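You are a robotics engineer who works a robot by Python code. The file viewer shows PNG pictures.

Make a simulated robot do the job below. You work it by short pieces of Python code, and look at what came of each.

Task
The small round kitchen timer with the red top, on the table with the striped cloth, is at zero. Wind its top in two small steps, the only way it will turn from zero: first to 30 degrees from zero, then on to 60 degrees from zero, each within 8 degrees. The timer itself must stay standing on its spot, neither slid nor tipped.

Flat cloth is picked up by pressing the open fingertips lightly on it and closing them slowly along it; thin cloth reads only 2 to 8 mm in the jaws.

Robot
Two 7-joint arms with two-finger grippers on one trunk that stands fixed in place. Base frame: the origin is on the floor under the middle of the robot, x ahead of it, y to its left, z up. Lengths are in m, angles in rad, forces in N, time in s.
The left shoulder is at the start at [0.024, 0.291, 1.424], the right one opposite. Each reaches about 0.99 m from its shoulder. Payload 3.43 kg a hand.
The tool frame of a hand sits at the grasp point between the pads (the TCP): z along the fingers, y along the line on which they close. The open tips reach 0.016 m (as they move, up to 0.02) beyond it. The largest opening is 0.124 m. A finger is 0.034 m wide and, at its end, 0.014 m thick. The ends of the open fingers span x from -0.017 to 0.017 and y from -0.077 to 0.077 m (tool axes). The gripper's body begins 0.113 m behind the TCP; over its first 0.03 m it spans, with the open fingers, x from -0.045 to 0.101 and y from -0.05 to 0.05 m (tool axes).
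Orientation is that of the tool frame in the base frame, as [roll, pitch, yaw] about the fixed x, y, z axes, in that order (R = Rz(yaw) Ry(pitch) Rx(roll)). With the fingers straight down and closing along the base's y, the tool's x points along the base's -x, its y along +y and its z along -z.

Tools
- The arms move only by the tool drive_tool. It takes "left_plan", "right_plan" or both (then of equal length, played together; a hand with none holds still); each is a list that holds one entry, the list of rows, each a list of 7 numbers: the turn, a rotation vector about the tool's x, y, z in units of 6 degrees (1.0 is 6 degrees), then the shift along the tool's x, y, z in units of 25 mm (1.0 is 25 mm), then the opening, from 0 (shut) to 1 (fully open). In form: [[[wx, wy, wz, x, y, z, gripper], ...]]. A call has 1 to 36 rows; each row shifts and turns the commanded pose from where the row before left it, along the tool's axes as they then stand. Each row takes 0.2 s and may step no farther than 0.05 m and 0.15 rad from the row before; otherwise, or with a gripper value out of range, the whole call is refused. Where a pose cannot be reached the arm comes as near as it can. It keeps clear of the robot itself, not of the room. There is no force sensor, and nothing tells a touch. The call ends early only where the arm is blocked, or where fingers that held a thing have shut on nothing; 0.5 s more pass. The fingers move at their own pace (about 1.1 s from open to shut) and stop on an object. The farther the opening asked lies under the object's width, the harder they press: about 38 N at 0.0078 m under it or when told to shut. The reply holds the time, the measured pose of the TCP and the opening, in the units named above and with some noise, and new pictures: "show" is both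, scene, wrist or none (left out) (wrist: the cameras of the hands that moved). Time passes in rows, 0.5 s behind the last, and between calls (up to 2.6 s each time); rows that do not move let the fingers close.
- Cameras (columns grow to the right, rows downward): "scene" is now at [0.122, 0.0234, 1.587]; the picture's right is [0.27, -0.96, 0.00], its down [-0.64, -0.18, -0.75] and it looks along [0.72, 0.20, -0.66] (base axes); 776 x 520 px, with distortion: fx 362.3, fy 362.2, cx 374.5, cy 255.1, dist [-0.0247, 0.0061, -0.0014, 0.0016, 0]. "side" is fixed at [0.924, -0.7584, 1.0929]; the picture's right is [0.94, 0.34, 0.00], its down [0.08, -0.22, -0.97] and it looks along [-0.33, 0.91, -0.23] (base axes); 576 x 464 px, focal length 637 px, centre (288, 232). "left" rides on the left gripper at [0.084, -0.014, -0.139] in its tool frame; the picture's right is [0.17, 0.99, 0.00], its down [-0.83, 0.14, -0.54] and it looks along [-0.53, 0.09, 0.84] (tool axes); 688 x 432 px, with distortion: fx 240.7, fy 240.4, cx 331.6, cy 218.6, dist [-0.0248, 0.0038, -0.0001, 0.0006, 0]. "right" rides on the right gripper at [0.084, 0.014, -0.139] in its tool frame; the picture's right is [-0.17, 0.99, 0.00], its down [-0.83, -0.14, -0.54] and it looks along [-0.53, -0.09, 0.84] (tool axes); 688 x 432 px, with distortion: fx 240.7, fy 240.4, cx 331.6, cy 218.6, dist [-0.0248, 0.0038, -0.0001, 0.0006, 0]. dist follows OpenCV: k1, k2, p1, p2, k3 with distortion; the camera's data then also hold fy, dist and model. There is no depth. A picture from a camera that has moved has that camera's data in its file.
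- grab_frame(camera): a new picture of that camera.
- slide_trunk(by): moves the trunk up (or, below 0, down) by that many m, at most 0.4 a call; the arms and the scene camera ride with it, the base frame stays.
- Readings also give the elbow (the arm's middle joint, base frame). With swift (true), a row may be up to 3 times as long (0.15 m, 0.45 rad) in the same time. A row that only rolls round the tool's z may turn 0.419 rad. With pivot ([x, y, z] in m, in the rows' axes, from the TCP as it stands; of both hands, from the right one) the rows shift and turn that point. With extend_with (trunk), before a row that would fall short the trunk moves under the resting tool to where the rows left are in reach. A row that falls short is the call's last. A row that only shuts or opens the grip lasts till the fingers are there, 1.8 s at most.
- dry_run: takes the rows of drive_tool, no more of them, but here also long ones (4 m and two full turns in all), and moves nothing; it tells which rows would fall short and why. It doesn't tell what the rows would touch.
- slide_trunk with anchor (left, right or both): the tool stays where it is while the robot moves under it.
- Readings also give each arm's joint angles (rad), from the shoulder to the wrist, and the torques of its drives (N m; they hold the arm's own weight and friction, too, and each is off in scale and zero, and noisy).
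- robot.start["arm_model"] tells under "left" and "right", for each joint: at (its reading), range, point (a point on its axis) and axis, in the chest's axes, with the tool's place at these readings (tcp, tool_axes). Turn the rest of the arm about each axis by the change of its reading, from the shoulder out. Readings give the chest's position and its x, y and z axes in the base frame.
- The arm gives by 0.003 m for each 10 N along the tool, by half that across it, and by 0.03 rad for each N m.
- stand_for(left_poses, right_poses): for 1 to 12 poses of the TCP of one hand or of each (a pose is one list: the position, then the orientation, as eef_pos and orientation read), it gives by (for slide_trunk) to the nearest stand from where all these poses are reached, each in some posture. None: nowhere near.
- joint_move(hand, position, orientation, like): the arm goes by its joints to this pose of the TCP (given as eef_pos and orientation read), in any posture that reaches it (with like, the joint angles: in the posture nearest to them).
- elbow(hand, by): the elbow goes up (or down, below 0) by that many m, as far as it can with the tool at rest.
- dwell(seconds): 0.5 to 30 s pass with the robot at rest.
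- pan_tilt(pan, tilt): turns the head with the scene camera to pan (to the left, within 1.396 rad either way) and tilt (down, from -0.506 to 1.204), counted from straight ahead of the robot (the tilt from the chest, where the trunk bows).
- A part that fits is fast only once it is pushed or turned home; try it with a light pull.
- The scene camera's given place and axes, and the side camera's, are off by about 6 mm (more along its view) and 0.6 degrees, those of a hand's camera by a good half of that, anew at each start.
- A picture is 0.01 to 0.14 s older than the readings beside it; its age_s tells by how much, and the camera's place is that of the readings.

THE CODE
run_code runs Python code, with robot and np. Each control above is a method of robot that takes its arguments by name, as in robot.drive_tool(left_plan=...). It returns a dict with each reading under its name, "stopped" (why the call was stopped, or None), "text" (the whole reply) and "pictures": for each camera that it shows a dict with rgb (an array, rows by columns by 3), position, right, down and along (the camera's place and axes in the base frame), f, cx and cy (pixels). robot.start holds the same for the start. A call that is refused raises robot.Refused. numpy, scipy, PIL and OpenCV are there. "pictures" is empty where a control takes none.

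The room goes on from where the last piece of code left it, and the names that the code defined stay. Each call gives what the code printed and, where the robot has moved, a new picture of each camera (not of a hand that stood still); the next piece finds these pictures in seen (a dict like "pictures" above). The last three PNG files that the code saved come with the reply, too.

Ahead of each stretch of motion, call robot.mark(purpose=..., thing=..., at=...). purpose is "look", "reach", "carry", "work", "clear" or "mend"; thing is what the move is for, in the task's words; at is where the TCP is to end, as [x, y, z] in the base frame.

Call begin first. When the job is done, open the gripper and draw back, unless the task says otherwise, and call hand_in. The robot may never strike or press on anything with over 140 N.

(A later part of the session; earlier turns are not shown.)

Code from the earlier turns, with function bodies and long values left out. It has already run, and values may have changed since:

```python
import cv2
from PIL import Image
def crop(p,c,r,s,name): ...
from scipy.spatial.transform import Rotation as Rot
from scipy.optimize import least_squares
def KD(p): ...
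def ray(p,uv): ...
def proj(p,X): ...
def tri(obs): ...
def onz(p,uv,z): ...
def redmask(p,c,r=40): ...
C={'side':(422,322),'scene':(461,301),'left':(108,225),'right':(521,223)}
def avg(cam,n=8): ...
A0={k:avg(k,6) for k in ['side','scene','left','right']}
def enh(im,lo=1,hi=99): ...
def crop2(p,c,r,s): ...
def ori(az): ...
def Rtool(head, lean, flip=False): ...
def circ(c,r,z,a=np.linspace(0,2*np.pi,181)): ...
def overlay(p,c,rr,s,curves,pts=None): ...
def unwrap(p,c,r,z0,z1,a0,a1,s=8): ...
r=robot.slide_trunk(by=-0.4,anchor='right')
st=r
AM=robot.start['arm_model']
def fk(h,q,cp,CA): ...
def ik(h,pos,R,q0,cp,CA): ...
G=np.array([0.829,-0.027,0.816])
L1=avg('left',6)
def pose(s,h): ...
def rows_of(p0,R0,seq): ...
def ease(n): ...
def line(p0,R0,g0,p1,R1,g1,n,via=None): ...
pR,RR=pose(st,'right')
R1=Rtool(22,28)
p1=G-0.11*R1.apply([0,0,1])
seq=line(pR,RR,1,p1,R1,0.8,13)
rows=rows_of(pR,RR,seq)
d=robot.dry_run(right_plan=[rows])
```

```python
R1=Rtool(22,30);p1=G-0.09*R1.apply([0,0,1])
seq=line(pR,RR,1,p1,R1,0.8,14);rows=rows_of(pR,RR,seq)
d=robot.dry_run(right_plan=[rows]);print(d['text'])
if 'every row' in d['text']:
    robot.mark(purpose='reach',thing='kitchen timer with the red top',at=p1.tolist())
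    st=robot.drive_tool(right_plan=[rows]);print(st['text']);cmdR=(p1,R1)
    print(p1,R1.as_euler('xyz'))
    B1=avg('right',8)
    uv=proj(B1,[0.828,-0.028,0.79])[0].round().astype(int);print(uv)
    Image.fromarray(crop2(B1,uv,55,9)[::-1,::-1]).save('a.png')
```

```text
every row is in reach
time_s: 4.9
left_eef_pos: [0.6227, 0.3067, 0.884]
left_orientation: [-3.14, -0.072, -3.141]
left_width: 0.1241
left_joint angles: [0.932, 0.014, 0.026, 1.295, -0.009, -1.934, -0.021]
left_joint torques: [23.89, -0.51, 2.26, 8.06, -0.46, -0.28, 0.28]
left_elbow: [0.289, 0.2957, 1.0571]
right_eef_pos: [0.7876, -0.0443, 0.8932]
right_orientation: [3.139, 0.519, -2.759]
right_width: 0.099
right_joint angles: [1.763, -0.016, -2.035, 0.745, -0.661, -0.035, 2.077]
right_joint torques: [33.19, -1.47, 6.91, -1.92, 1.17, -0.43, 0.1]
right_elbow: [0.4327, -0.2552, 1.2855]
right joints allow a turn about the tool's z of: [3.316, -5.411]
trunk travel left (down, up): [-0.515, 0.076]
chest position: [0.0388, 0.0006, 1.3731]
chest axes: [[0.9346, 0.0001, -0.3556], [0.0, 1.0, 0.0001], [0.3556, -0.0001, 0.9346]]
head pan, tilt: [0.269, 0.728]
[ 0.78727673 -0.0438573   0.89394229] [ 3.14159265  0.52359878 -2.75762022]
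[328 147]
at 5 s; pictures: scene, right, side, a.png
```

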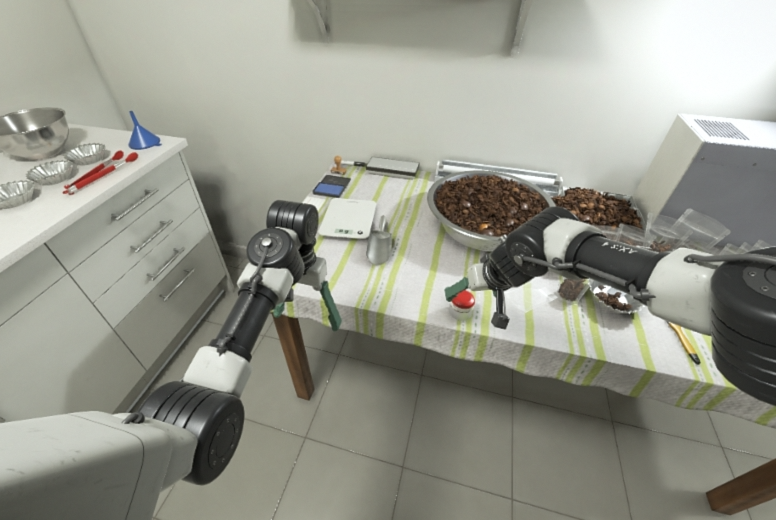

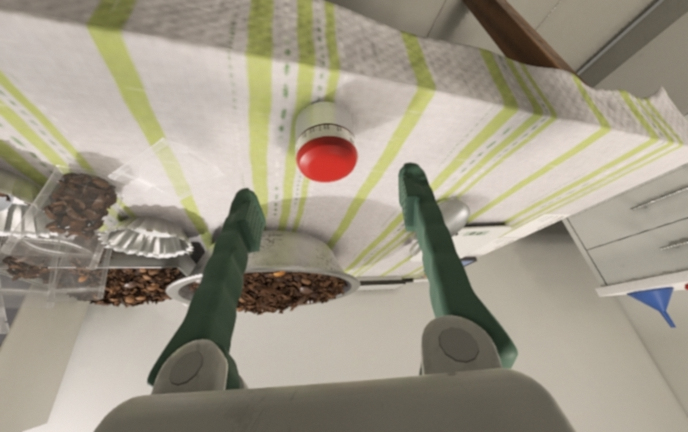

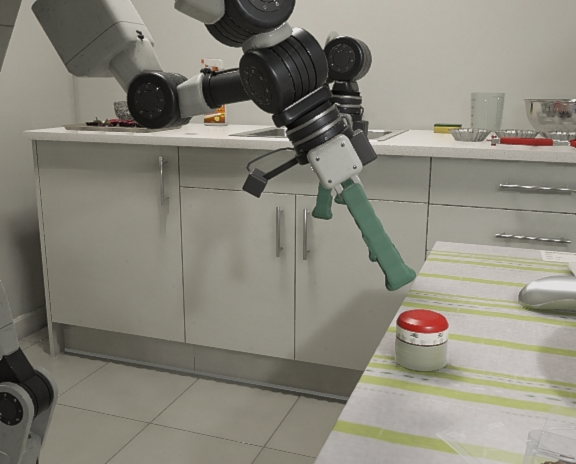

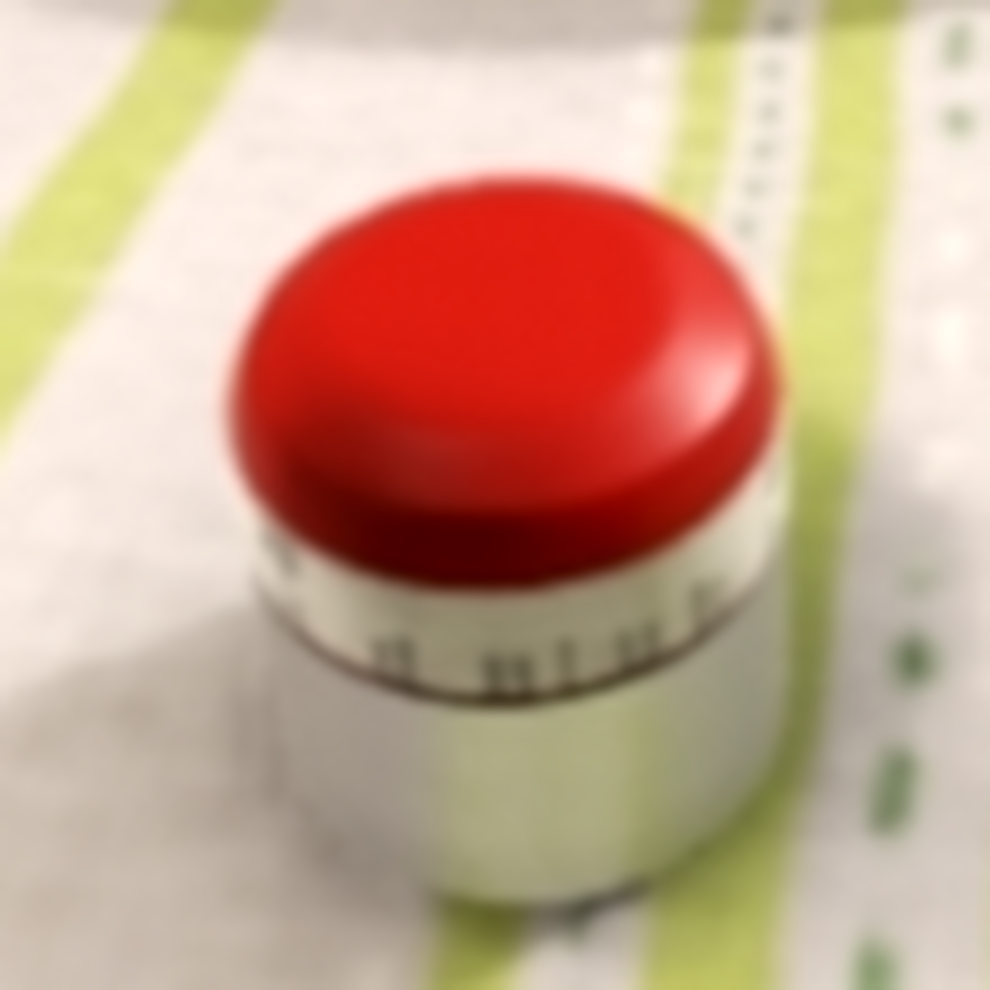

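```python
B1=avg('right',24)
from scipy.ndimage import map_coordinates
def red_outline(p,c,r=60):
    im=p.get('f32',p['rgb'].astype(float))
    cn=cv2.convexHull(redmask(p,c,r));e=cv2.fitEllipse(cn);c=np.array(e[0])
    red=im[...,0]-im[...,1];pts=[]
    for a in np.radians(np.arange(0,360,6)):
        d=np.array([np.cos(a),np.sin(a)]);t=0
        while cv2.pointPolygonTest(cn,tuple((c+t*d).tolist()),False)>=0:t+=0.25
        ts=np.arange(t-3,t+3.01,0.1);q=c+ts[:,None]*d
        v=map_coordinates(red,[q[:,1],q[:,0]],order=1);th=(v[:8].mean()+v[-8:].mean())/2
        i=np.argmax(v<th);pts.append(q[i])
    return np.array(pts)
def cap_pts(x):
    cx,cy,zb,r,h,r2,h2,r3=x
    a=np.linspace(0,2*np.pi,120,endpoint=False)
    return np.vstack([circ((cx,cy),r,zb,a),circ((cx,cy),r2,zb+h2,a),circ((cx,cy),r3,zb+h,a)])
def cap_res(x,p,pts):
    uv=proj(p,cap_pts(x))
    from scipy.spatial import ConvexHull
    eq=ConvexHull(uv).equations
    return (pts@eq[:,:2].T+eq[:,2]).max(1)
V=[(A0['right'],C['right']),(B1,(326,158)),(A0['left'],C['left']),(L1,(49,287)),(A0['side'],C['side'])]
O=[red_outline(p,c,45) for p,c in V]
def f(y):
    x=y[:8];off=[(0,0),(0,0),y[8:10],y[10:12],y[12:14]]
    return np.concatenate([cap_res(x,p,o+of) for (p,c),o,of in zip(V,O,off)]+[y[8:]*0.1])
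s=least_squares(f,np.r_[0.828,-0.028,0.806,0.031,0.01,0.027,0.007,0.018,np.zeros(6)],x_scale=np.r_[np.ones(8)*0.001,np.ones(6)],loss='soft_l1',f_scale=0.3)
print(s.x.round(4),np.std(s.fun));cap=s.x[:8]
u=unwrap(B1,cap[:2],cap[3],cap[2]-0.05,cap[2]+0.003,202-80,202+80,12)
g=u.mean(2);hp=cv2.GaussianBlur(g,(0,0),3)-cv2.GaussianBlur(g,(0,0),18)
Image.fromarray(np.vstack([enh(u),np.repeat(np.clip(128+30*hp,0,255).astype(np.uint8)[...,None],3,2)])).save('a.png')
def shifted(p,of):
    q=dict(p);q['cx']=p['cx']-of[0];q['cy']=p['cy']-of[1];return q
u1=unwrap(shifted(L1,s.x[10:12]),cap[:2],cap[3],cap[2]-0.02,cap[2]+0.003,50,210,12)
u2=unwrap(shifted(A0['side'],s.x[12:14]),cap[:2],cap[3],cap[2]-0.02,cap[2]+0.003,-160,0,12)
Image.fromarray(np.vstack([enh(u1),enh(u2)])).save('b.png')
```

```text
[ 8.24000e-01 -3.19000e-02  8.11300e-01  2.99000e-02 -2.30000e-03
  2.70000e-02  7.40000e-03  2.11000e-02 -6.29870e+00 -1.13950e+00
 -1.07112e+01 -4.01700e-01 -4.01840e+00 -4.87100e-01] 1.0872831080290835
at 5 s; pictures: a.png, b.png
```

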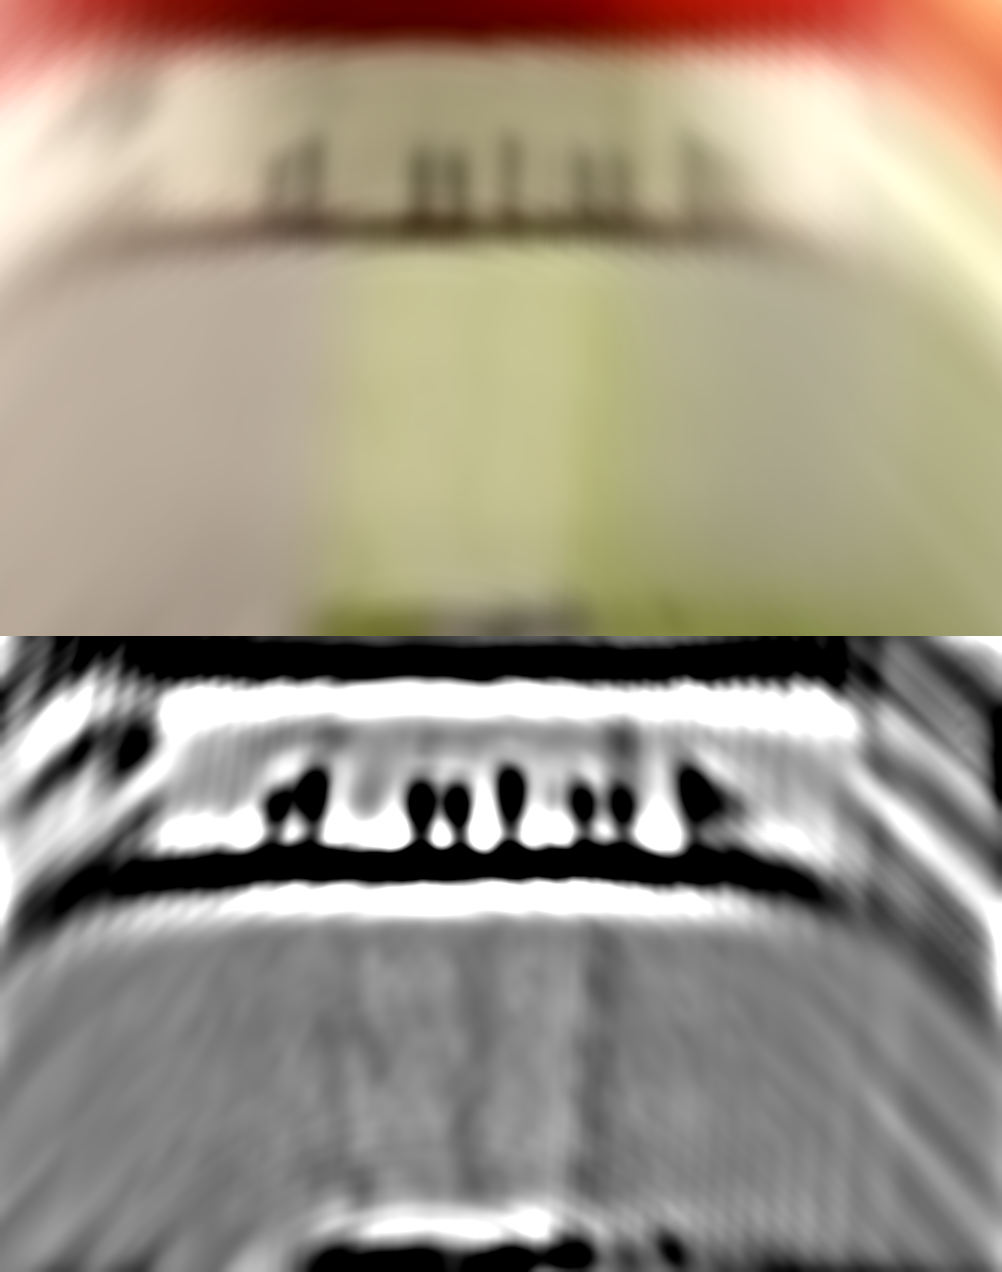

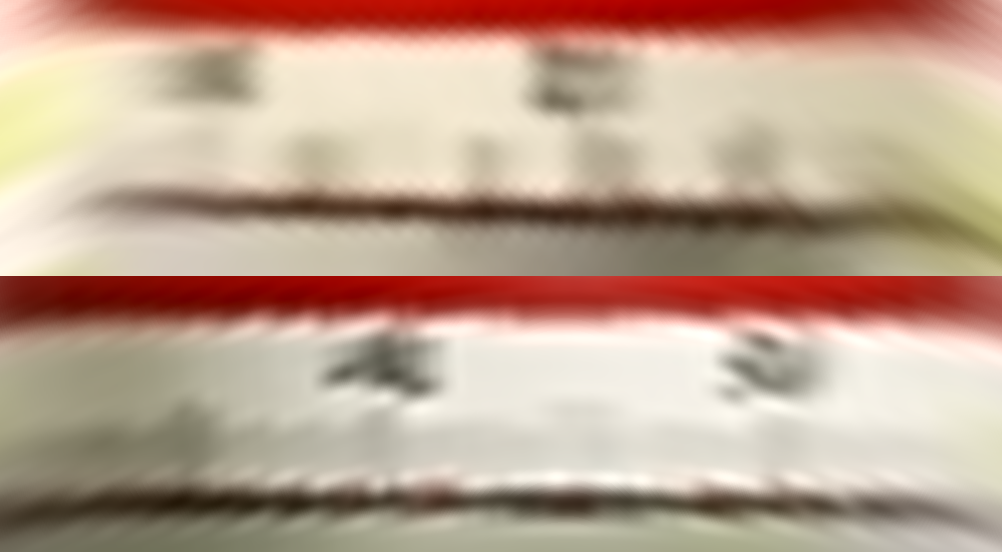

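```python
def corr(p,e):
    M=np.stack([p['right'],p['down'],p['along']],1)
    q=dict(p);q['position']=p['position']+M@e[:3];M=M@Rot.from_rotvec(e[3:]).as_matrix()
    q['right'],q['down'],q['along']=M.T;return q
def red_outline(p,c,r=60):
    im=p.get('f32',p['rgb'].astype(float))
    cn=cv2.convexHull(redmask(p,c,r));m=cv2.moments(cn);c=np.array([m['m10'],m['m01']])/m['m00']
    red=im[...,0]-im[...,1];pts=[]
    for a in np.radians(np.arange(0,360,6)):
        d=np.array([np.cos(a),np.sin(a)]);t=0
        while cv2.pointPolygonTest(cn,tuple((c+t*d).tolist()),False)>=0:t+=0.25
        ts=np.arange(t-4,t+4.01,0.1);q=c+ts[:,None]*d
        v=map_coordinates(red,[q[:,1],q[:,0]],order=1);th=(v[10:25].mean()+v[-8:].mean())/2
        i=len(v)-1-np.argmax(v[::-1]>th);pts.append(q[i])
    return np.array(pts)
O=[red_outline(p,c,45) for p,c in V];cam=[0,0,1,1,2]
sig=np.r_[[0.002]*3,[0.004]*3,[0.002]*3,[0.004]*3,[0.004]*3,[0.007]*3]
def f(y):
    e=y[8:].reshape(3,6)
    return np.concatenate([cap_res(y[:8],corr(p,e[k]),o) for (p,c),o,k in zip(V,O,cam)]+[y[8:]/sig])
y0=np.r_[0.828,-0.028,0.807,0.031,0.01,0.028,0.006,0.018,np.zeros(18)]
s=least_squares(f,y0,x_scale=np.r_[np.ones(8)*0.001,sig],diff_step=None)
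np.set_printoptions(suppress=True,linewidth=160)
print(s.x[:8].round(4));print(s.x[8:].reshape(3,6).round(4));print(s.fun[:300].reshape(5,60).std(1));cap=s.x[:8];E=s.x[8:].reshape(3,6)
cv=[(circ(cap[:2],cap[3],cap[2]+dz),(0,0,255)) for dz in (0,-0.0157,-0.0477)]
S1=avg('side',16)
Image.fromarray(np.hstack([overlay(corr(B1,E[0]),(326,142),50,6,cv),overlay(corr(L1,E[1]),(62,278),50,6,cv),overlay(corr(S1,E[2]),(422,340),50,6,cv)])).save('a.png')
def finger_box(p,R,w,zt=0.02):
    out=[]
    for sy in (-1,1):
        for yy in (w/2,w/2+0.014):
            pts=[(x,sy*yy,zt) for x in np.linspace(-.017,.017,40)]+[(sx*.017,sy*yy,z) for sx in(-1,1) for z in np.linspace(-.02,zt,40)]
            out.append((p+R.apply(pts),(255,0,0) if sy<0 else (0,0,255)))
    return out
Image.fromarray(overlay(corr(S1,E[2]),(400,300),70,7,finger_box(*pose(st,'right'),0.099,0.018))).save('b.png')
```

```text
[ 0.8299 -0.0288  0.8056  0.0307  0.0147  0.0268  0.0087  0.0102]
[[ 0.0021 -0.001   0.0029 -0.0019 -0.0035  0.0031]
 [-0.0005  0.0012 -0.0029 -0.0008  0.0044  0.0058]
 [-0.0007  0.0033 -0.0042 -0.0007  0.0013 -0.0013]]
[0.20432709 0.29271493 0.52329348 0.42894132 0.17705158]
at 5 s; pictures: a.png, b.png
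```

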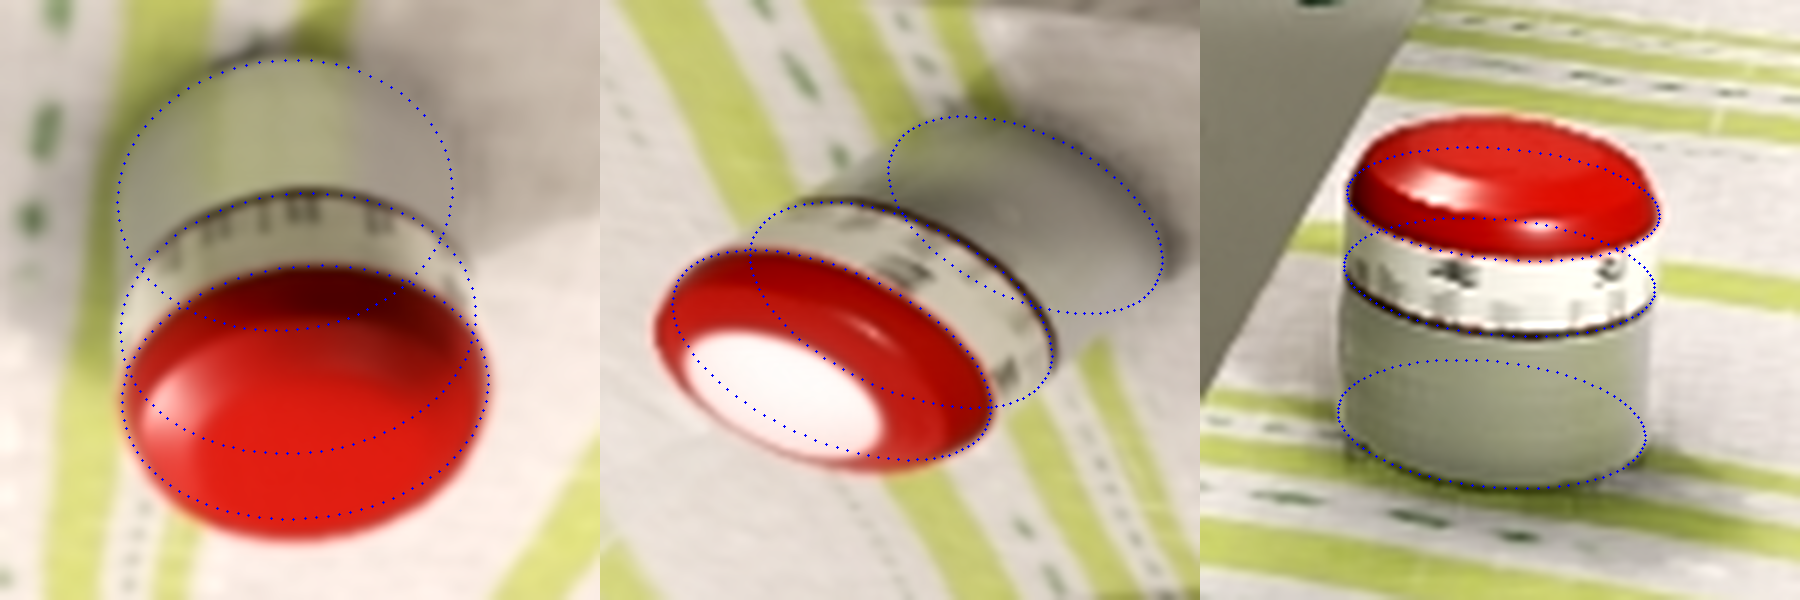

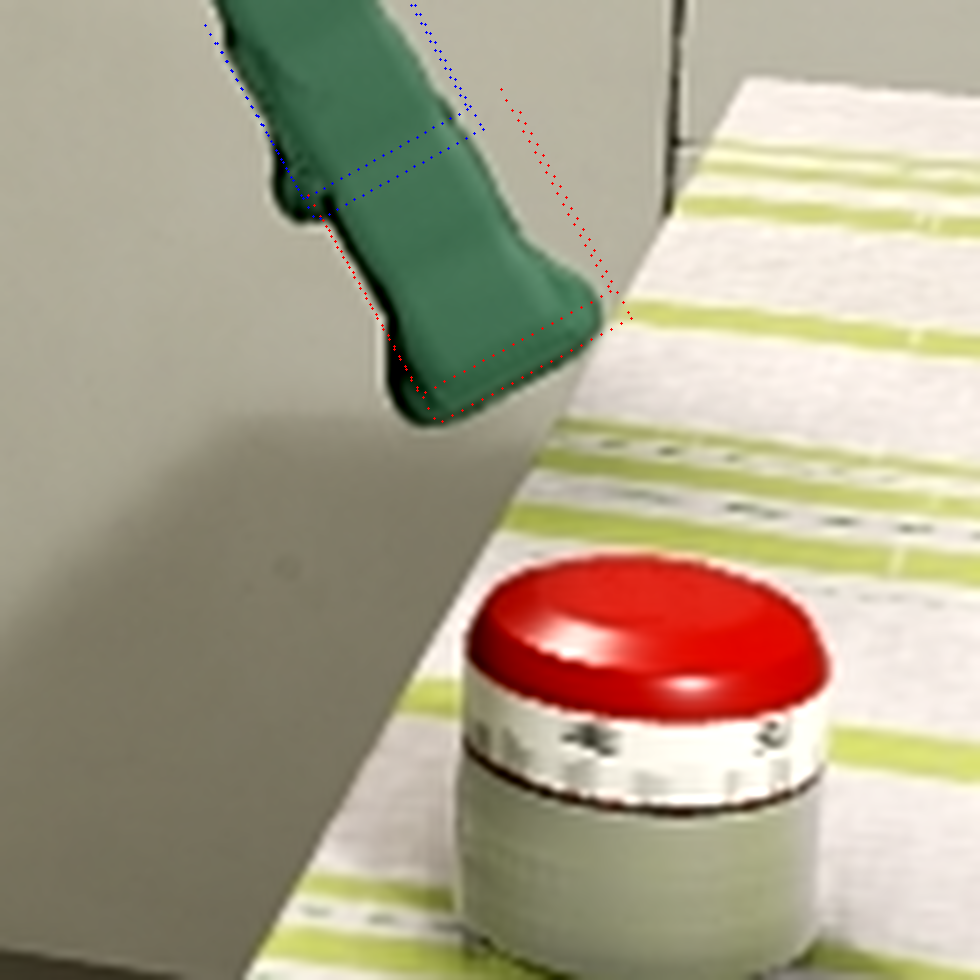

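```python
sph=np.array([[np.cos(a)*np.cos(b),np.sin(a)*np.cos(b),np.sin(b)] for a in np.radians(np.arange(0,360,20)) for b in np.radians(np.arange(-30,91,20))])
def zt_of(w): return 0.02-((w-0.065)/2)**2/0.22
def tip_pts(w,sy,rho=0.005):
    zt=zt_of(w)
    c=np.array([[sx*(0.017-rho),sy*y,zt-rho] for sx in(-1,1) for y in (w/2+rho,w/2+0.014-rho)])
    return (c[:,None]+rho*sph[None]).reshape(-1,3)
def tip_obs(p,s,h,sy,span,show=None):
    pp,R=pose(s,h);w=s[h+'_width'];X=pp+R.apply(tip_pts(w,sy));uv=proj(p,X);c=uv.mean(0)
    d=proj(p,X.mean(0)+R.apply([0,0,0.005]))[0]-proj(p,X.mean(0))[0];a0=np.arctan2(d[1],d[0])
    rad=np.linalg.norm(uv-c,axis=1).max()+6
    im=p['f32'];x0,y0=(c-rad-2).astype(int);n=int(2*rad+5);S=6
    sub=cv2.resize(im[y0:y0+n,x0:x0+n],None,fx=S,fy=S,interpolation=cv2.INTER_LINEAR)
    yy,xx=np.mgrid[:n*S,:n*S];U=np.stack([(xx+.5)/S-.5+x0,(yy+.5)/S-.5+y0],-1)
    core=(sub[...,1]>1.25*sub[...,0])&(sub[...,2]>0.95*sub[...,0])&(np.linalg.norm(U-c,axis=2)<rad)
    core=cv2.morphologyEx(core.astype(np.uint8),cv2.MORPH_OPEN,np.ones((9,9),np.uint8))>0
    Q=U[core];dirs=[];val=[];pts=[]
    for a in a0+np.radians(np.linspace(-span,span,7)):
        dd=np.array([np.cos(a),np.sin(a)]);q=Q[np.argmax(Q@dd)]
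        ts=np.arange(-3.5,3.51,0.1);l=q+ts[:,None]*dd;v=map_coordinates(im[...,0],[l[:,1],l[:,0]],order=1)
        th=(v[:10].mean()+v[-10:].mean())/2;q=l[np.argmax(v>th)]
        dirs.append(dd);val.append(q@dd);pts.append(q)
    return dict(p=p,X=X,dirs=np.array(dirs),val=np.array(val),pts=np.array(pts))
s0=robot.start
TO=[(tip_obs(A0['side'],s0,'right',-1,60),2),(tip_obs(A0['side'],s0,'right',1,60),2),(tip_obs(A0['side'],s0,'left',-1,45),2),(tip_obs(S1,st,'left',-1,45),2),(tip_obs(S1,st,'right',-1,75),2),
    (tip_obs(A0['right'],s0,'right',-1,50),0),(tip_obs(A0['right'],s0,'right',1,50),0),(tip_obs(B1,st,'right',-1,50),0),(tip_obs(B1,st,'right',1,50),0),
    (tip_obs(A0['left'],s0,'left',-1,50),1),(tip_obs(A0['left'],s0,'left',1,50),1)]
def tip_res(t,e): return (proj(corr(t['p'],e),t['X'])@t['dirs'].T).max(0)-t['val']
def f2(y):
    e=y[8:].reshape(3,6)
    return np.concatenate([0.4*cap_res(y[:8],corr(p,e[k]),o) for (p,c),o,k in zip(V,O,cam)]+[0.7*tip_res(t,e[k]) for t,k in TO]+[y[8:]/sig])
s2=least_squares(f2,s.x,x_scale=np.r_[np.ones(8)*0.001,sig])
cap=s2.x[:8];E=s2.x[8:].reshape(3,6);print(cap.round(4));print(E.round(4))
for t,k in TO: print(k,tip_res(t,E[k]).round(1))
print([np.std(cap_res(cap,corr(p,E[k]),o)).round(2) for (p,c),o,k in zip(V,O,cam)])
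print(np.sqrt(np.diag(np.linalg.pinv(s2.jac.T@s2.jac)))[:4].round(4))
for uv in [(100,17),(260,55),(420,87),(540,112)]: print('edge',onz(corr(B1,E[0]),uv,cap[2]-0.0477).round(3))
```

```text
[ 0.8311 -0.0271  0.8075  0.0302  0.0112  0.0267  0.0089  0.0211]
[[ 0.0006  0.0005  0.0087 -0.0027  0.009   0.0025]
 [ 0.001  -0.0011  0.0002 -0.0055 -0.0023 -0.0026]
 [-0.0007 -0.0004 -0.0073 -0.0023  0.002  -0.0054]]
2 [ 0.3 -0.1 -0.2 -0.4  0.   0.5 -0.2]
2 [-0.2 -0.1 -0.1 -0.6  0.1  0.9  0.8]
2 [-0.2 -0.5 -0.4 -0.4 -0.2  0.2  0.3]
2 [ 0.2  0.5  0.3 -0.   0.   0.2  0.1]
2 [ 0.5  0.5  0.6 -0.5 -0.3 -1.  -1.7]
0 [-0.4 -1.  -0.9 -0.3 -1.  -1.8  0.8]
0 [-0.1  0.3  1.1 -0.1 -1.  -1.   0.3]
0 [ 0.3 -0.8 -0.4 -0.3  0.2  3.5  8.3]
0 [ 5.   2.2  1.5  0.1 -0.9 -1.1 -0.9]
1 [1.7 0.8 0.6 1.2 1.2 0.8 0.7]
1 [ 3.9 -0.7 -0.1  0.3 -0.8 -1.1 -0.6]
[np.float64(0.4), np.float64(0.49), np.float64(0.7), np.float64(0.68), np.float64(0.27)]
[0.0007 0.0006 0.0008 0.0004]
edge [ 0.765 -0.198  0.76 ]
edge [ 0.771 -0.092  0.76 ]
edge [0.771 0.056 0.76 ]
edge [0.77  0.215 0.76 ]
at 5 s; pictures: none, as the robot has not moved
```

```python
def f3(y):
    e=y[8:].reshape(3,6)
    return np.concatenate([0.4*cap_res(y[:8],corr(p,e[k]),o) for (p,c),o,k in zip(V,O,cam)]+[0.7*tip_res(t,e[k]) if k==2 else 0.4*tip_res(t,e[k])[2:5] for t,k in TO]+[y[8:]/sig])
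s3=least_squares(f3,s.x,x_scale=np.r_[np.ones(8)*0.001,sig])
cap=s3.x[:8];E=s3.x[8:].reshape(3,6);print(cap.round(4));print(E.round(4))
cT=cap[:2].copy();zT=cap[2]-0.0477
def u_(hd): return np.array([np.cos(np.radians(hd)),np.sin(np.radians(hd)),0])
def Rpose(hd,lean=25,h=0.061,fw=0.002): return np.r_[cT,zT+h]+fw*u_(hd),Rtool(hd,lean)
def Lpose(hd,lean=88,h=0.019,fw=0.005): return np.r_[cT,zT+h]+fw*u_(hd),Rtool(hd,lean)
pL,RL=pose(st,'left');pR,RR=cmdR
off=np.array([-0.04,0,0.33])
for hl,h0,hh in [(-25,55,0.061),(-25,55,0.064),(-25,55,0.08)]:
    a,Ra=Lpose(hl);a=a+off
    sl=[(a-0.12*u_(hl),Ra,0.8),(a,Ra,0.8),(a,Ra,0.5),(a,Ra,0.5),(a,Ra,0.5)]
    b,Rb=Rpose(h0,h=hh);b=b+off;pre=b-0.08*Rb.apply([0,0,1])
    sr=[(pre,Rb,0.8),(pre,Rb,0.8),(pre,Rb,0.8),(b,Rb,0.65),(b,Rb,0.5)]
    for k in range(1,7):
        b,Rb=Rpose(h0-10*k,h=hh);sr.append((b+off,Rb,0.5));sl.append(sl[-1])
    print(hl,h0,hh,robot.dry_run(left_plan=[rows_of(pL,RL,sl)],right_plan=[rows_of(pR,RR,sr)])['text'])
```

```text
[ 0.8302 -0.0279  0.8075  0.0307  0.0155  0.0266  0.0089  0.0089]
[[ 0.0021  0.0007  0.003  -0.002   0.0001  0.0015]
 [ 0.0009 -0.0005 -0.0018 -0.0024 -0.0006 -0.0012]
 [-0.0007  0.     -0.007  -0.0017  0.0016 -0.0038]]
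-25 55 0.061 left hand would fall short: row 1, 2, 3, 4, 5, 6, 7, 8, 9, 10, 11 (row 1: the arm would meet the robot's body; short by 0.185 m and 0.82 rad; the last pose is in reach with the trunk moved by -0.05 m; with extend_with the robot looks for a place from which the rows are in reach)
-25 55 0.064 left hand would fall short: row 1, 2, 3, 4, 5, 6, 7, 8, 9, 10, 11 (row 1: the arm would meet the robot's body; short by 0.185 m and 0.82 rad; the last pose is in reach with the trunk moved by -0.05 m; with extend_with the robot looks for a place from which the rows are in reach)
right hand would fall short: row 9 (row 9: the arm would meet the robot's body; short by 0.0 m and 0.087 rad; another posture of the arm reaches the last pose; with extend_with the robot looks for a place from which the rows are in reach)
-25 55 0.08 left hand would fall short: row 1, 2, 3, 4, 5, 6, 7, 8, 9, 10, 11 (row 1: the arm would meet the robot's body; short by 0.185 m and 0.82 rad; the last pose is in reach with the trunk moved by -0.05 m; with extend_with the robot looks for a place from which the rows are in reach)
at 5 s; pictures: scene, side
```

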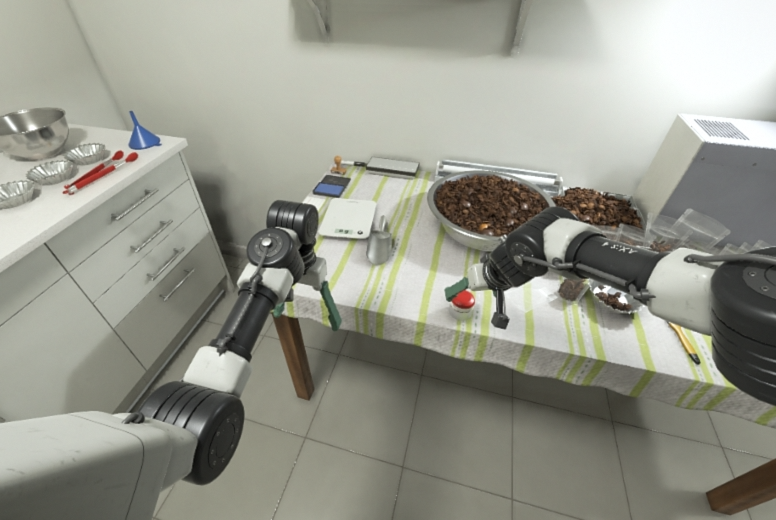

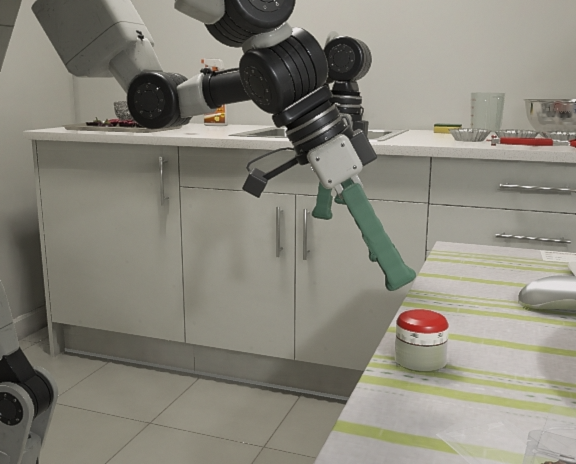

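```python
def test(hl,h0,hh,off,lean=25,ll=88,sweep=-10):
    a,Ra=Lpose(hl,ll);a=a+off
    sl=[(pL,RL,1),(a-0.15*u_(hl)+[0,0.15,0],Ra,0.8),(a-0.1*u_(hl),Ra,0.8),(a,Ra,0.8),(a,Ra,0.5),(a,Ra,0.5),(a,Ra,0.5)]
    b,Rb=Rpose(h0,lean,h=hh);b=b+off;pre=b-0.08*Rb.apply([0,0,1])
    sr=[(pre,Rb,0.8)]*5+[(b,Rb,0.65),(b,Rb,0.5)]
    for k in range(1,7):
        b,Rb=Rpose(h0+sweep*k,lean,h=hh);sr.append((b+off,Rb,0.5));sl.append(sl[-1])
    print(hl,h0,hh,off,robot.dry_run(left_plan=[rows_of(pL,RL,sl)],right_plan=[rows_of(pR,RR,sr)])['text'],'\n')
for hh in [0.061,0.07,0.09,0.15]: test(-25,55,hh,np.array([-0.04,0,0.33]))
```

```text
-25 55 0.061 [-0.04  0.    0.33] left hand would fall short: row 2, 3, 4, 5, 6, 7, 8, 9, 10, 11, 12, 13 (row 2: the arm would meet the robot's body; short by 0.179 m and 1.134 rad; the last pose is in reach with the trunk moved by -0.05 m; with extend_with the robot looks for a place from which the rows are in reach) 

-25 55 0.07 [-0.04  0.    0.33] left hand would fall short: row 2, 3, 4, 5, 6, 7, 8, 9, 10, 11, 12, 13 (row 2: the arm would meet the robot's body; short by 0.179 m and 1.134 rad; the last pose is in reach with the trunk moved by -0.05 m; with extend_with the robot looks for a place from which the rows are in reach) 

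-25 55 0.09 [-0.04  0.    0.33] left hand would fall short: row 2, 3, 4, 5, 6, 7, 8, 9, 10, 11, 12, 13 (row 2: the arm would meet the robot's body; short by 0.179 m and 1.134 rad; the last pose is in reach with the trunk moved by -0.05 m; with extend_with the robot looks for a place from which the rows are in reach)
right hand would fall short: row 10, 11, 12, 13 (row 10: the arm would meet the robot's body; short by 0.0 m and 0.087 rad; another posture of the arm reaches the last pose; with extend_with the robot looks for a place from which the rows are in reach) 

-25 55 0.15 [-0.04  0.    0.33] left hand would fall short: row 2, 3, 4, 5, 6, 7, 8, 9, 10, 11, 12, 13 (row 2: the arm would meet the robot's body; short by 0.179 m and 1.134 rad; the last pose is in reach with the trunk moved by -0.05 m; with extend_with the robot looks for a place from which the rows are in reach)
right hand would fall short: row 9, 10, 11, 12, 13 (row 9: the arm would meet the robot's body; short by 0.001 m and 0.087 rad; another posture of the arm reaches the last pose; with extend_with the robot looks for a place from which the rows are in reach)
at 5 s; pictures: scene, side
```

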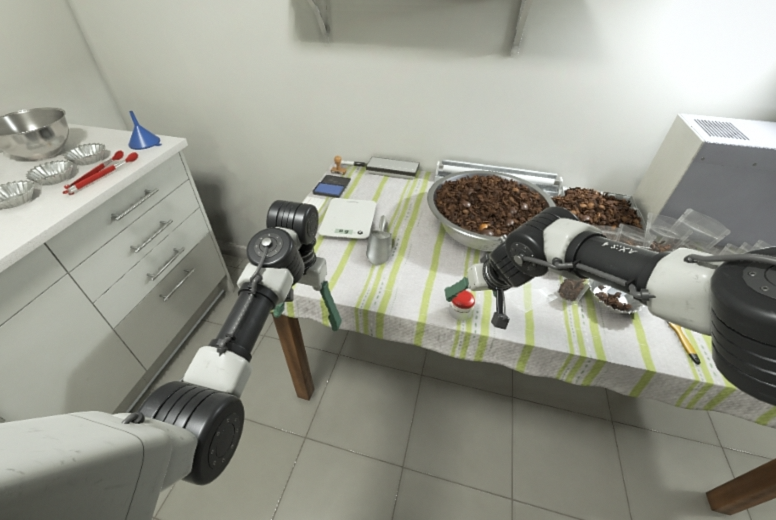

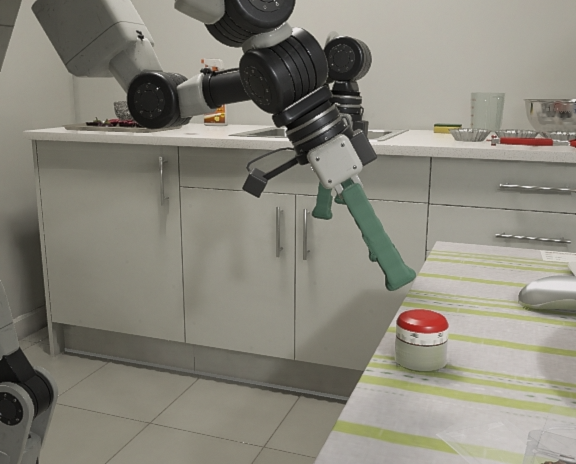

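```python
def dl(seq): return robot.dry_run(left_plan=[rows_of(pL,RL,seq)])['text']
def dr(seq): return robot.dry_run(right_plan=[rows_of(pR,RR,seq)])['text']
W=pL-0.245*RL.apply([0,0,1]);print(W)
sq=[(W+0.245*Rtool(0,l).apply([0,0,1]),Rtool(0,l),1) for l in range(0,91,15)]
print('about wrist',dl(sq))
for hl in [-10,-25,-40]:
  for z in [0.15,0.33]:
    a,Ra=Lpose(hl);a=a+[-0.04,0,z];W1=a-0.245*Ra.apply([0,0,1]);s_=[]
    for t in np.linspace(0.1,1,10):
        Rt=Rtool(hl*t,88*t);s_.append((W+(W1-W)*t+0.245*Rt.apply([0,0,1]),Rt,0.8))
    print(hl,z,dl(s_))
    print(ik('left',a,Ra.as_matrix(),np.array(st['left_joint angles']),st['chest position'],st['chest axes'])[0].round(2))
for z in [0.15,0.2,0.25,0.3,0.35]:
  for h0 in [55,65]:
    off=np.array([-0.03,0,z]);s_=[]
    for k in range(7):
        b,Rb=Rpose(h0-10*k,30);s_.append((b+off,Rb,0.5))
    print('R',z,h0,dr(s_))
```

```text
[0.64032451 0.30710065 1.12836492]
about wrist every row is in reach
-10 0.15 left hand would fall short: row 10 (row 10: the arm would meet the robot's body; short by 0.029 m and 0.105 rad; another posture of the arm reaches the last pose; with extend_with the robot looks for a place from which the rows are in reach)
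[ 0.85 -0.36 -0.26  0.73  0.24  0.27 -0.11]
-10 0.33 left hand would fall short: row 10 (row 10: the arm would meet the other arm; short by 0.03 m and 0.087 rad; the last pose is in reach with the trunk moved by -0.05 m; with extend_with the robot looks for a place from which the rows are in reach)
[ 0.83 -0.27 -0.51  1.31  0.41 -0.3  -0.1 ]
-25 0.15 every row is in reach
[ 0.84 -0.26 -0.14  0.81 -0.18  0.18 -0.21]
-25 0.33 every row is in reach
[ 0.8  -0.28 -0.21  1.38 -0.12 -0.34 -0.12]
-40 0.15 every row is in reach
[ 0.99 -0.18 -0.01  0.59 -0.59  0.18 -0.31]
-40 0.33 every row is in reach
[ 0.89 -0.31  0.13  1.26 -0.65 -0.4  -0.14]
R 0.15 55 every row is in reach
R 0.15 65 every row is in reach
R 0.2 55 every row is in reach
R 0.2 65 every row is in reach
R 0.25 55 every row is in reach
R 0.25 65 every row is in reach
R 0.3 55 every row is in reach
R 0.3 65 every row is in reach
R 0.35 55 every row is in reach
R 0.35 65 every row is in reach
at 5 s; pictures: scene, side
```

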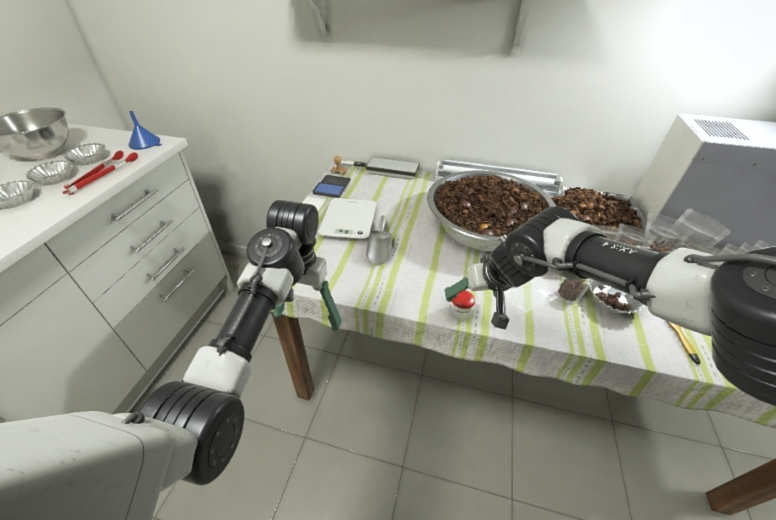

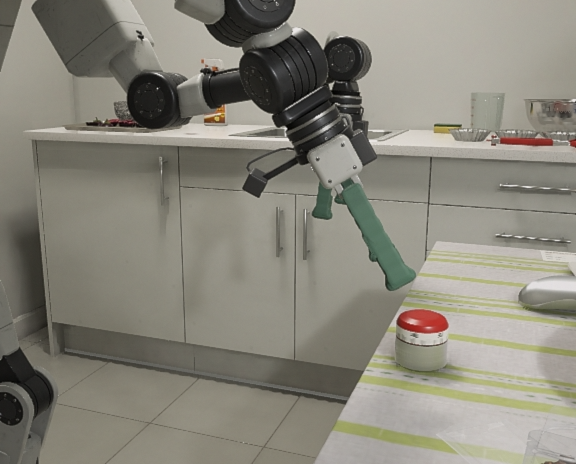

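```python
def test(hl,h0,hh,off,lean=30,ll=88,sweep=-10,fwl=0.005):
    a,Ra=Lpose(hl,ll,fw=fwl);a=a+off;W1=a-0.245*Ra.apply([0,0,1])
    sl=[(pL,RL,1)]
    for t in np.linspace(0.2,1,5):
        Rt=Rtool(hl*t,ll*t);sl.append((W+(W1-W)*t+0.245*Rt.apply([0,0,1]),Rt,0.8))
    sl+=[(a,Ra,0.5)]*3
    b,Rb=Rpose(h0,lean,h=hh);b=b+off;pre=b-0.08*Rb.apply([0,0,1])
    sr=[(pre,Rb,0.8)]*7+[(b,Rb,0.65),(b,Rb,0.5)]
    for k in range(1,7):
        b,Rb=Rpose(h0+sweep*k,lean,h=hh);sr.append((b+off,Rb,0.5));sl.append(sl[-1])
    print(hl,h0,hh,off,robot.dry_run(left_plan=[rows_of(pL,RL,sl)],right_plan=[rows_of(pR,RR,sr)])['text'],'\n')
for hh in [0.04,0.055,0.061,0.065,0.07,0.09]: test(-27,60,hh,np.array([-0.03,0,0.25]))
```

```text
-27 60 0.04 [-0.03  0.    0.25] every row is in reach 

-27 60 0.055 [-0.03  0.    0.25] every row is in reach 

-27 60 0.061 [-0.03  0.    0.25] every row is in reach 

-27 60 0.065 [-0.03  0.    0.25] every row is in reach 

-27 60 0.07 [-0.03  0.    0.25] every row is in reach 

-27 60 0.09 [-0.03  0.    0.25] every row is in reach
at 5 s; pictures: scene, side
```

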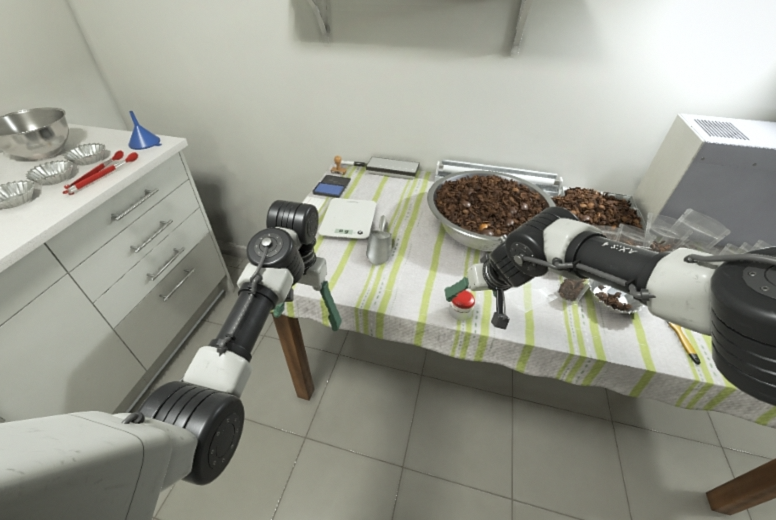

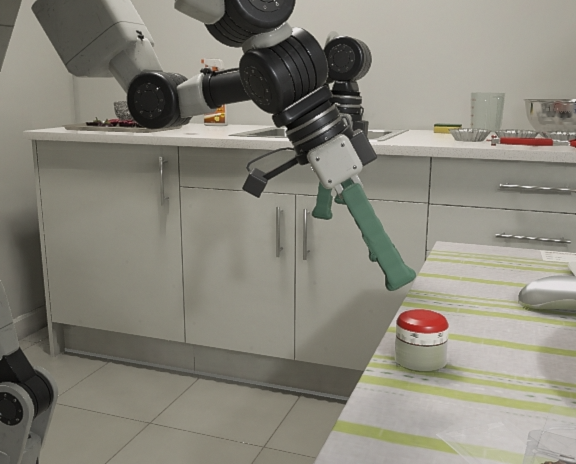

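```python
for hl,ll,dz in [(-27,80,0.06),(-27,80,0.045),(-27,80,0.035),(-27,80,0.02),(-15,80,0.042),(-15,80,0.02),(-20,86,0.02)]:
    a=pR-[0,0,dz];Ra=Rtool(hl,ll);W1=a-0.245*Ra.apply([0,0,1]);W0=W1-0.08*Ra.apply([0,0,1])+[0,0.02,0];s_=[]
    for t in np.linspace(0.2,1,5):
        Rt=Rtool(hl*t,ll*t);s_.append((W+(W0-W)*t+0.245*Rt.apply([0,0,1]),Rt,0.8))
    s_+=[(a-0.04*Ra.apply([0,0,1]),Ra,0.8),(a,Ra,0.8)]
    print(hl,ll,dz,dl(s_))
```

```text
-27 80 0.06 every row is in reach
-27 80 0.045 every row is in reach
-27 80 0.035 every row is in reach
-27 80 0.02 every row is in reach
-15 80 0.042 left hand would fall short: row 6 (row 6: the arm would meet the robot's body; short by 0.012 m and 0.0 rad; the last pose is in reach with the trunk moved by -0.05 m; with extend_with the robot looks for a place from which the rows are in reach)
-15 80 0.02 left hand would fall short: row 7 (row 7: the arm would meet the robot's body; short by 0.029 m and 0.0 rad; another posture of the arm reaches the last pose; with extend_with the robot looks for a place from which the rows are in reach)
-20 86 0.02 left hand would fall short: row 6, 7 (row 6: the arm would meet the robot's body; short by 0.004 m and 0.0 rad; the last pose is in reach with the trunk moved by -0.05 m; with extend_with the robot looks for a place from which the rows are in reach)
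at 5 s; pictures: scene, side
```

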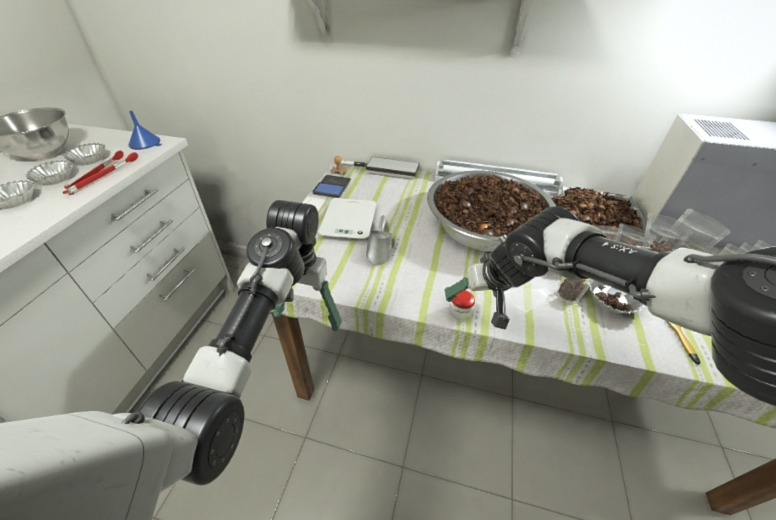

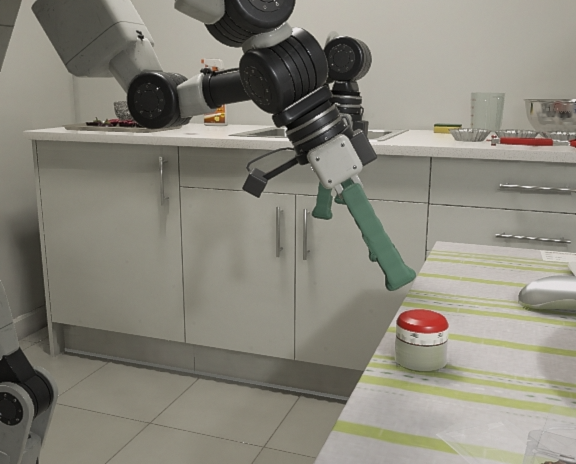

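```python
cp=np.array(st['chest position'])
def virt(p,R,dx,dz,dp):
    Q=Rot.from_euler('y',-dp);return cp+Q.apply(p-cp-[dx,0,dz]),Q*R
def wpath(p0,R0,g0,p1,R1,g1,ts):
    z=[0,0,0.245];W0=p0-R0.apply(z);W1=p1-R1.apply(z);rv=(R1*R0.inv()).as_rotvec();o=[]
    for t in ts:
        Rt=Rot.from_rotvec(rv*t)*R0;o.append((W0+(W1-W0)*t+Rt.apply(z),Rt,g0+(g1-g0)*t))
    return o
HL=-29
aL,RaL=Lpose(HL,89,0.0185,0.004)
for pw,Rw in [(np.array([0.745,0.11,0.83]),Rtool(HL,80)),(np.array([0.755,0.07,0.82]),Rtool(HL,80))]:
  for tr in [(0.0,-0.3,0),(0.03,-0.3,0.12),(0.05,-0.3,0.25),(0.03,-0.22,0.12)]:
    s_=wpath(pL,RL,1,pw,Rw,0.75,[.25,.5,.75,1])
    for t in [.33,.66,1]: s_.append((*virt(pw,Rw,*(np.array(tr)*t)),0.75))
    s_.append((*virt(aL-0.06*u_(HL)+[0,0,0.006],RaL,*tr),0.75));s_.append((*virt(aL,RaL,*tr),0.75))
    print(pw,tr,dl(s_))
```

```text
[0.745 0.11  0.83 ] (0.0, -0.3, 0) every row is in reach
[0.745 0.11  0.83 ] (0.03, -0.3, 0.12) every row is in reach
[0.745 0.11  0.83 ] (0.05, -0.3, 0.25) every row is in reach
[0.745 0.11  0.83 ] (0.03, -0.22, 0.12) every row is in reach
[0.755 0.07  0.82 ] (0.0, -0.3, 0) every row is in reach
[0.755 0.07  0.82 ] (0.03, -0.3, 0.12) every row is in reach
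[0.755 0.07  0.82 ] (0.05, -0.3, 0.25) every row is in reach
[0.755 0.07  0.82 ] (0.03, -0.22, 0.12) every row is in reach
at 5 s; pictures: scene, side
```

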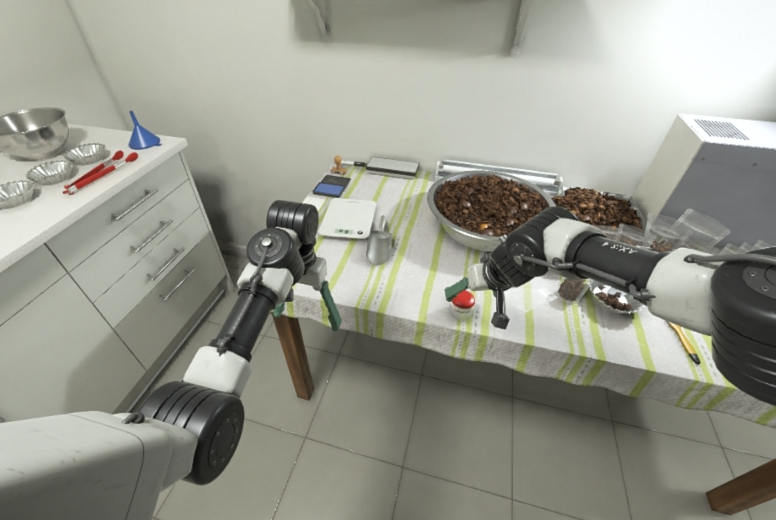

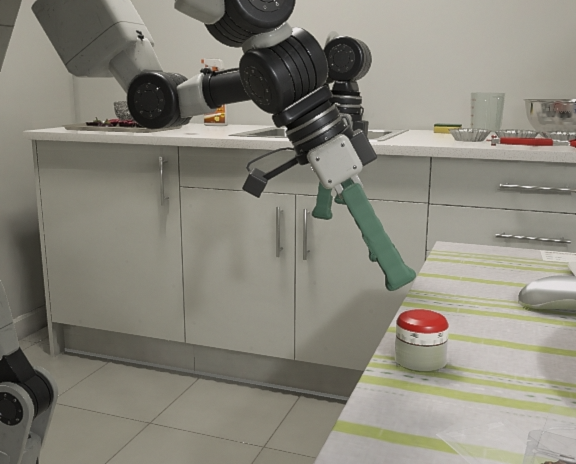

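```python
pw,Rw=np.array([0.75,0.07,0.818]),Rtool(HL,82)
z_=[0,0,0.245];W0=pL-RL.apply(z_);W1=pw-Rw.apply(z_);rv=(Rw*RL.inv()).as_rotvec();seq=[]
for t in ease(18):
    Rt=Rot.from_rotvec(rv*t)*RL;p=W0+(W1-W0)*t+Rt.apply(z_);p[2]=pL[2]+(pw[2]-pL[2])*t
    seq.append((p,Rt,1-0.27*t))
rows=rows_of(pL,RL,seq);print(np.abs(rows).max(0).round(2))
d=robot.dry_run(left_plan=[rows])['text'];print(d)
if 'every row' in d:
    robot.mark(purpose='reach',thing="kitchen timer's base, to steady it",at=pw.tolist())
    st=robot.drive_tool(left_plan=[rows]);cmdL=(pw,Rw);print(st['stopped'],st['left_eef_pos'],st['left_orientation'],Rw.as_euler('xyz'))
    if st['stopped'] is None and np.linalg.norm(st['left_eef_pos']-pw)<0.006:
        robot.mark(purpose='reach',thing='kitchen timer with the red top',at=cmdR[0].tolist())
        st=robot.slide_trunk(by=-0.3,anchor='both')
    print(st['text'])
```

```text
[0.29 1.22 0.36 0.67 0.7  0.66 1.  ]
every row is in reach
None [0.7502, 0.0707, 0.8191] [3.11, 1.432, 2.602] [3.14159265 1.43116999 2.63544717]
time_s: 14.1
left_eef_pos: [0.7495, 0.0702, 0.8209]
left_orientation: [3.11, 1.431, 2.606]
left_width: 0.0917
left_joint angles: [0.89, -0.246, 0.037, 1.906, -0.59, -0.716, 0.063]
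left_joint torques: [15.55, -6.47, -0.93, 7.99, -0.18, 1.3, 0.2]
left_elbow: [0.228, 0.2006, 0.7045]
right_eef_pos: [0.7867, -0.045, 0.8933]
right_orientation: [3.139, 0.519, -2.759]
right_width: 0.099
right_joint angles: [2.58, 0.206, -1.751, 1.346, -1.15, -0.035, 2.363]
right_joint torques: [29.99, -0.22, 9.9, -2.96, 0.92, -0.74, 0.05]
right_elbow: [0.489, -0.3393, 1.1774]
trunk travel left (down, up): [-0.215, 0.376]
chest position: [0.1061, -0.0006, 1.0762]
chest axes: [[0.7691, 0.0, -0.6392], [0.0, 1.0, 0.0], [0.6392, 0.0, 0.7691]]
head pan, tilt: [0.269, 0.728]
at 14 s; pictures: scene, left, side
```

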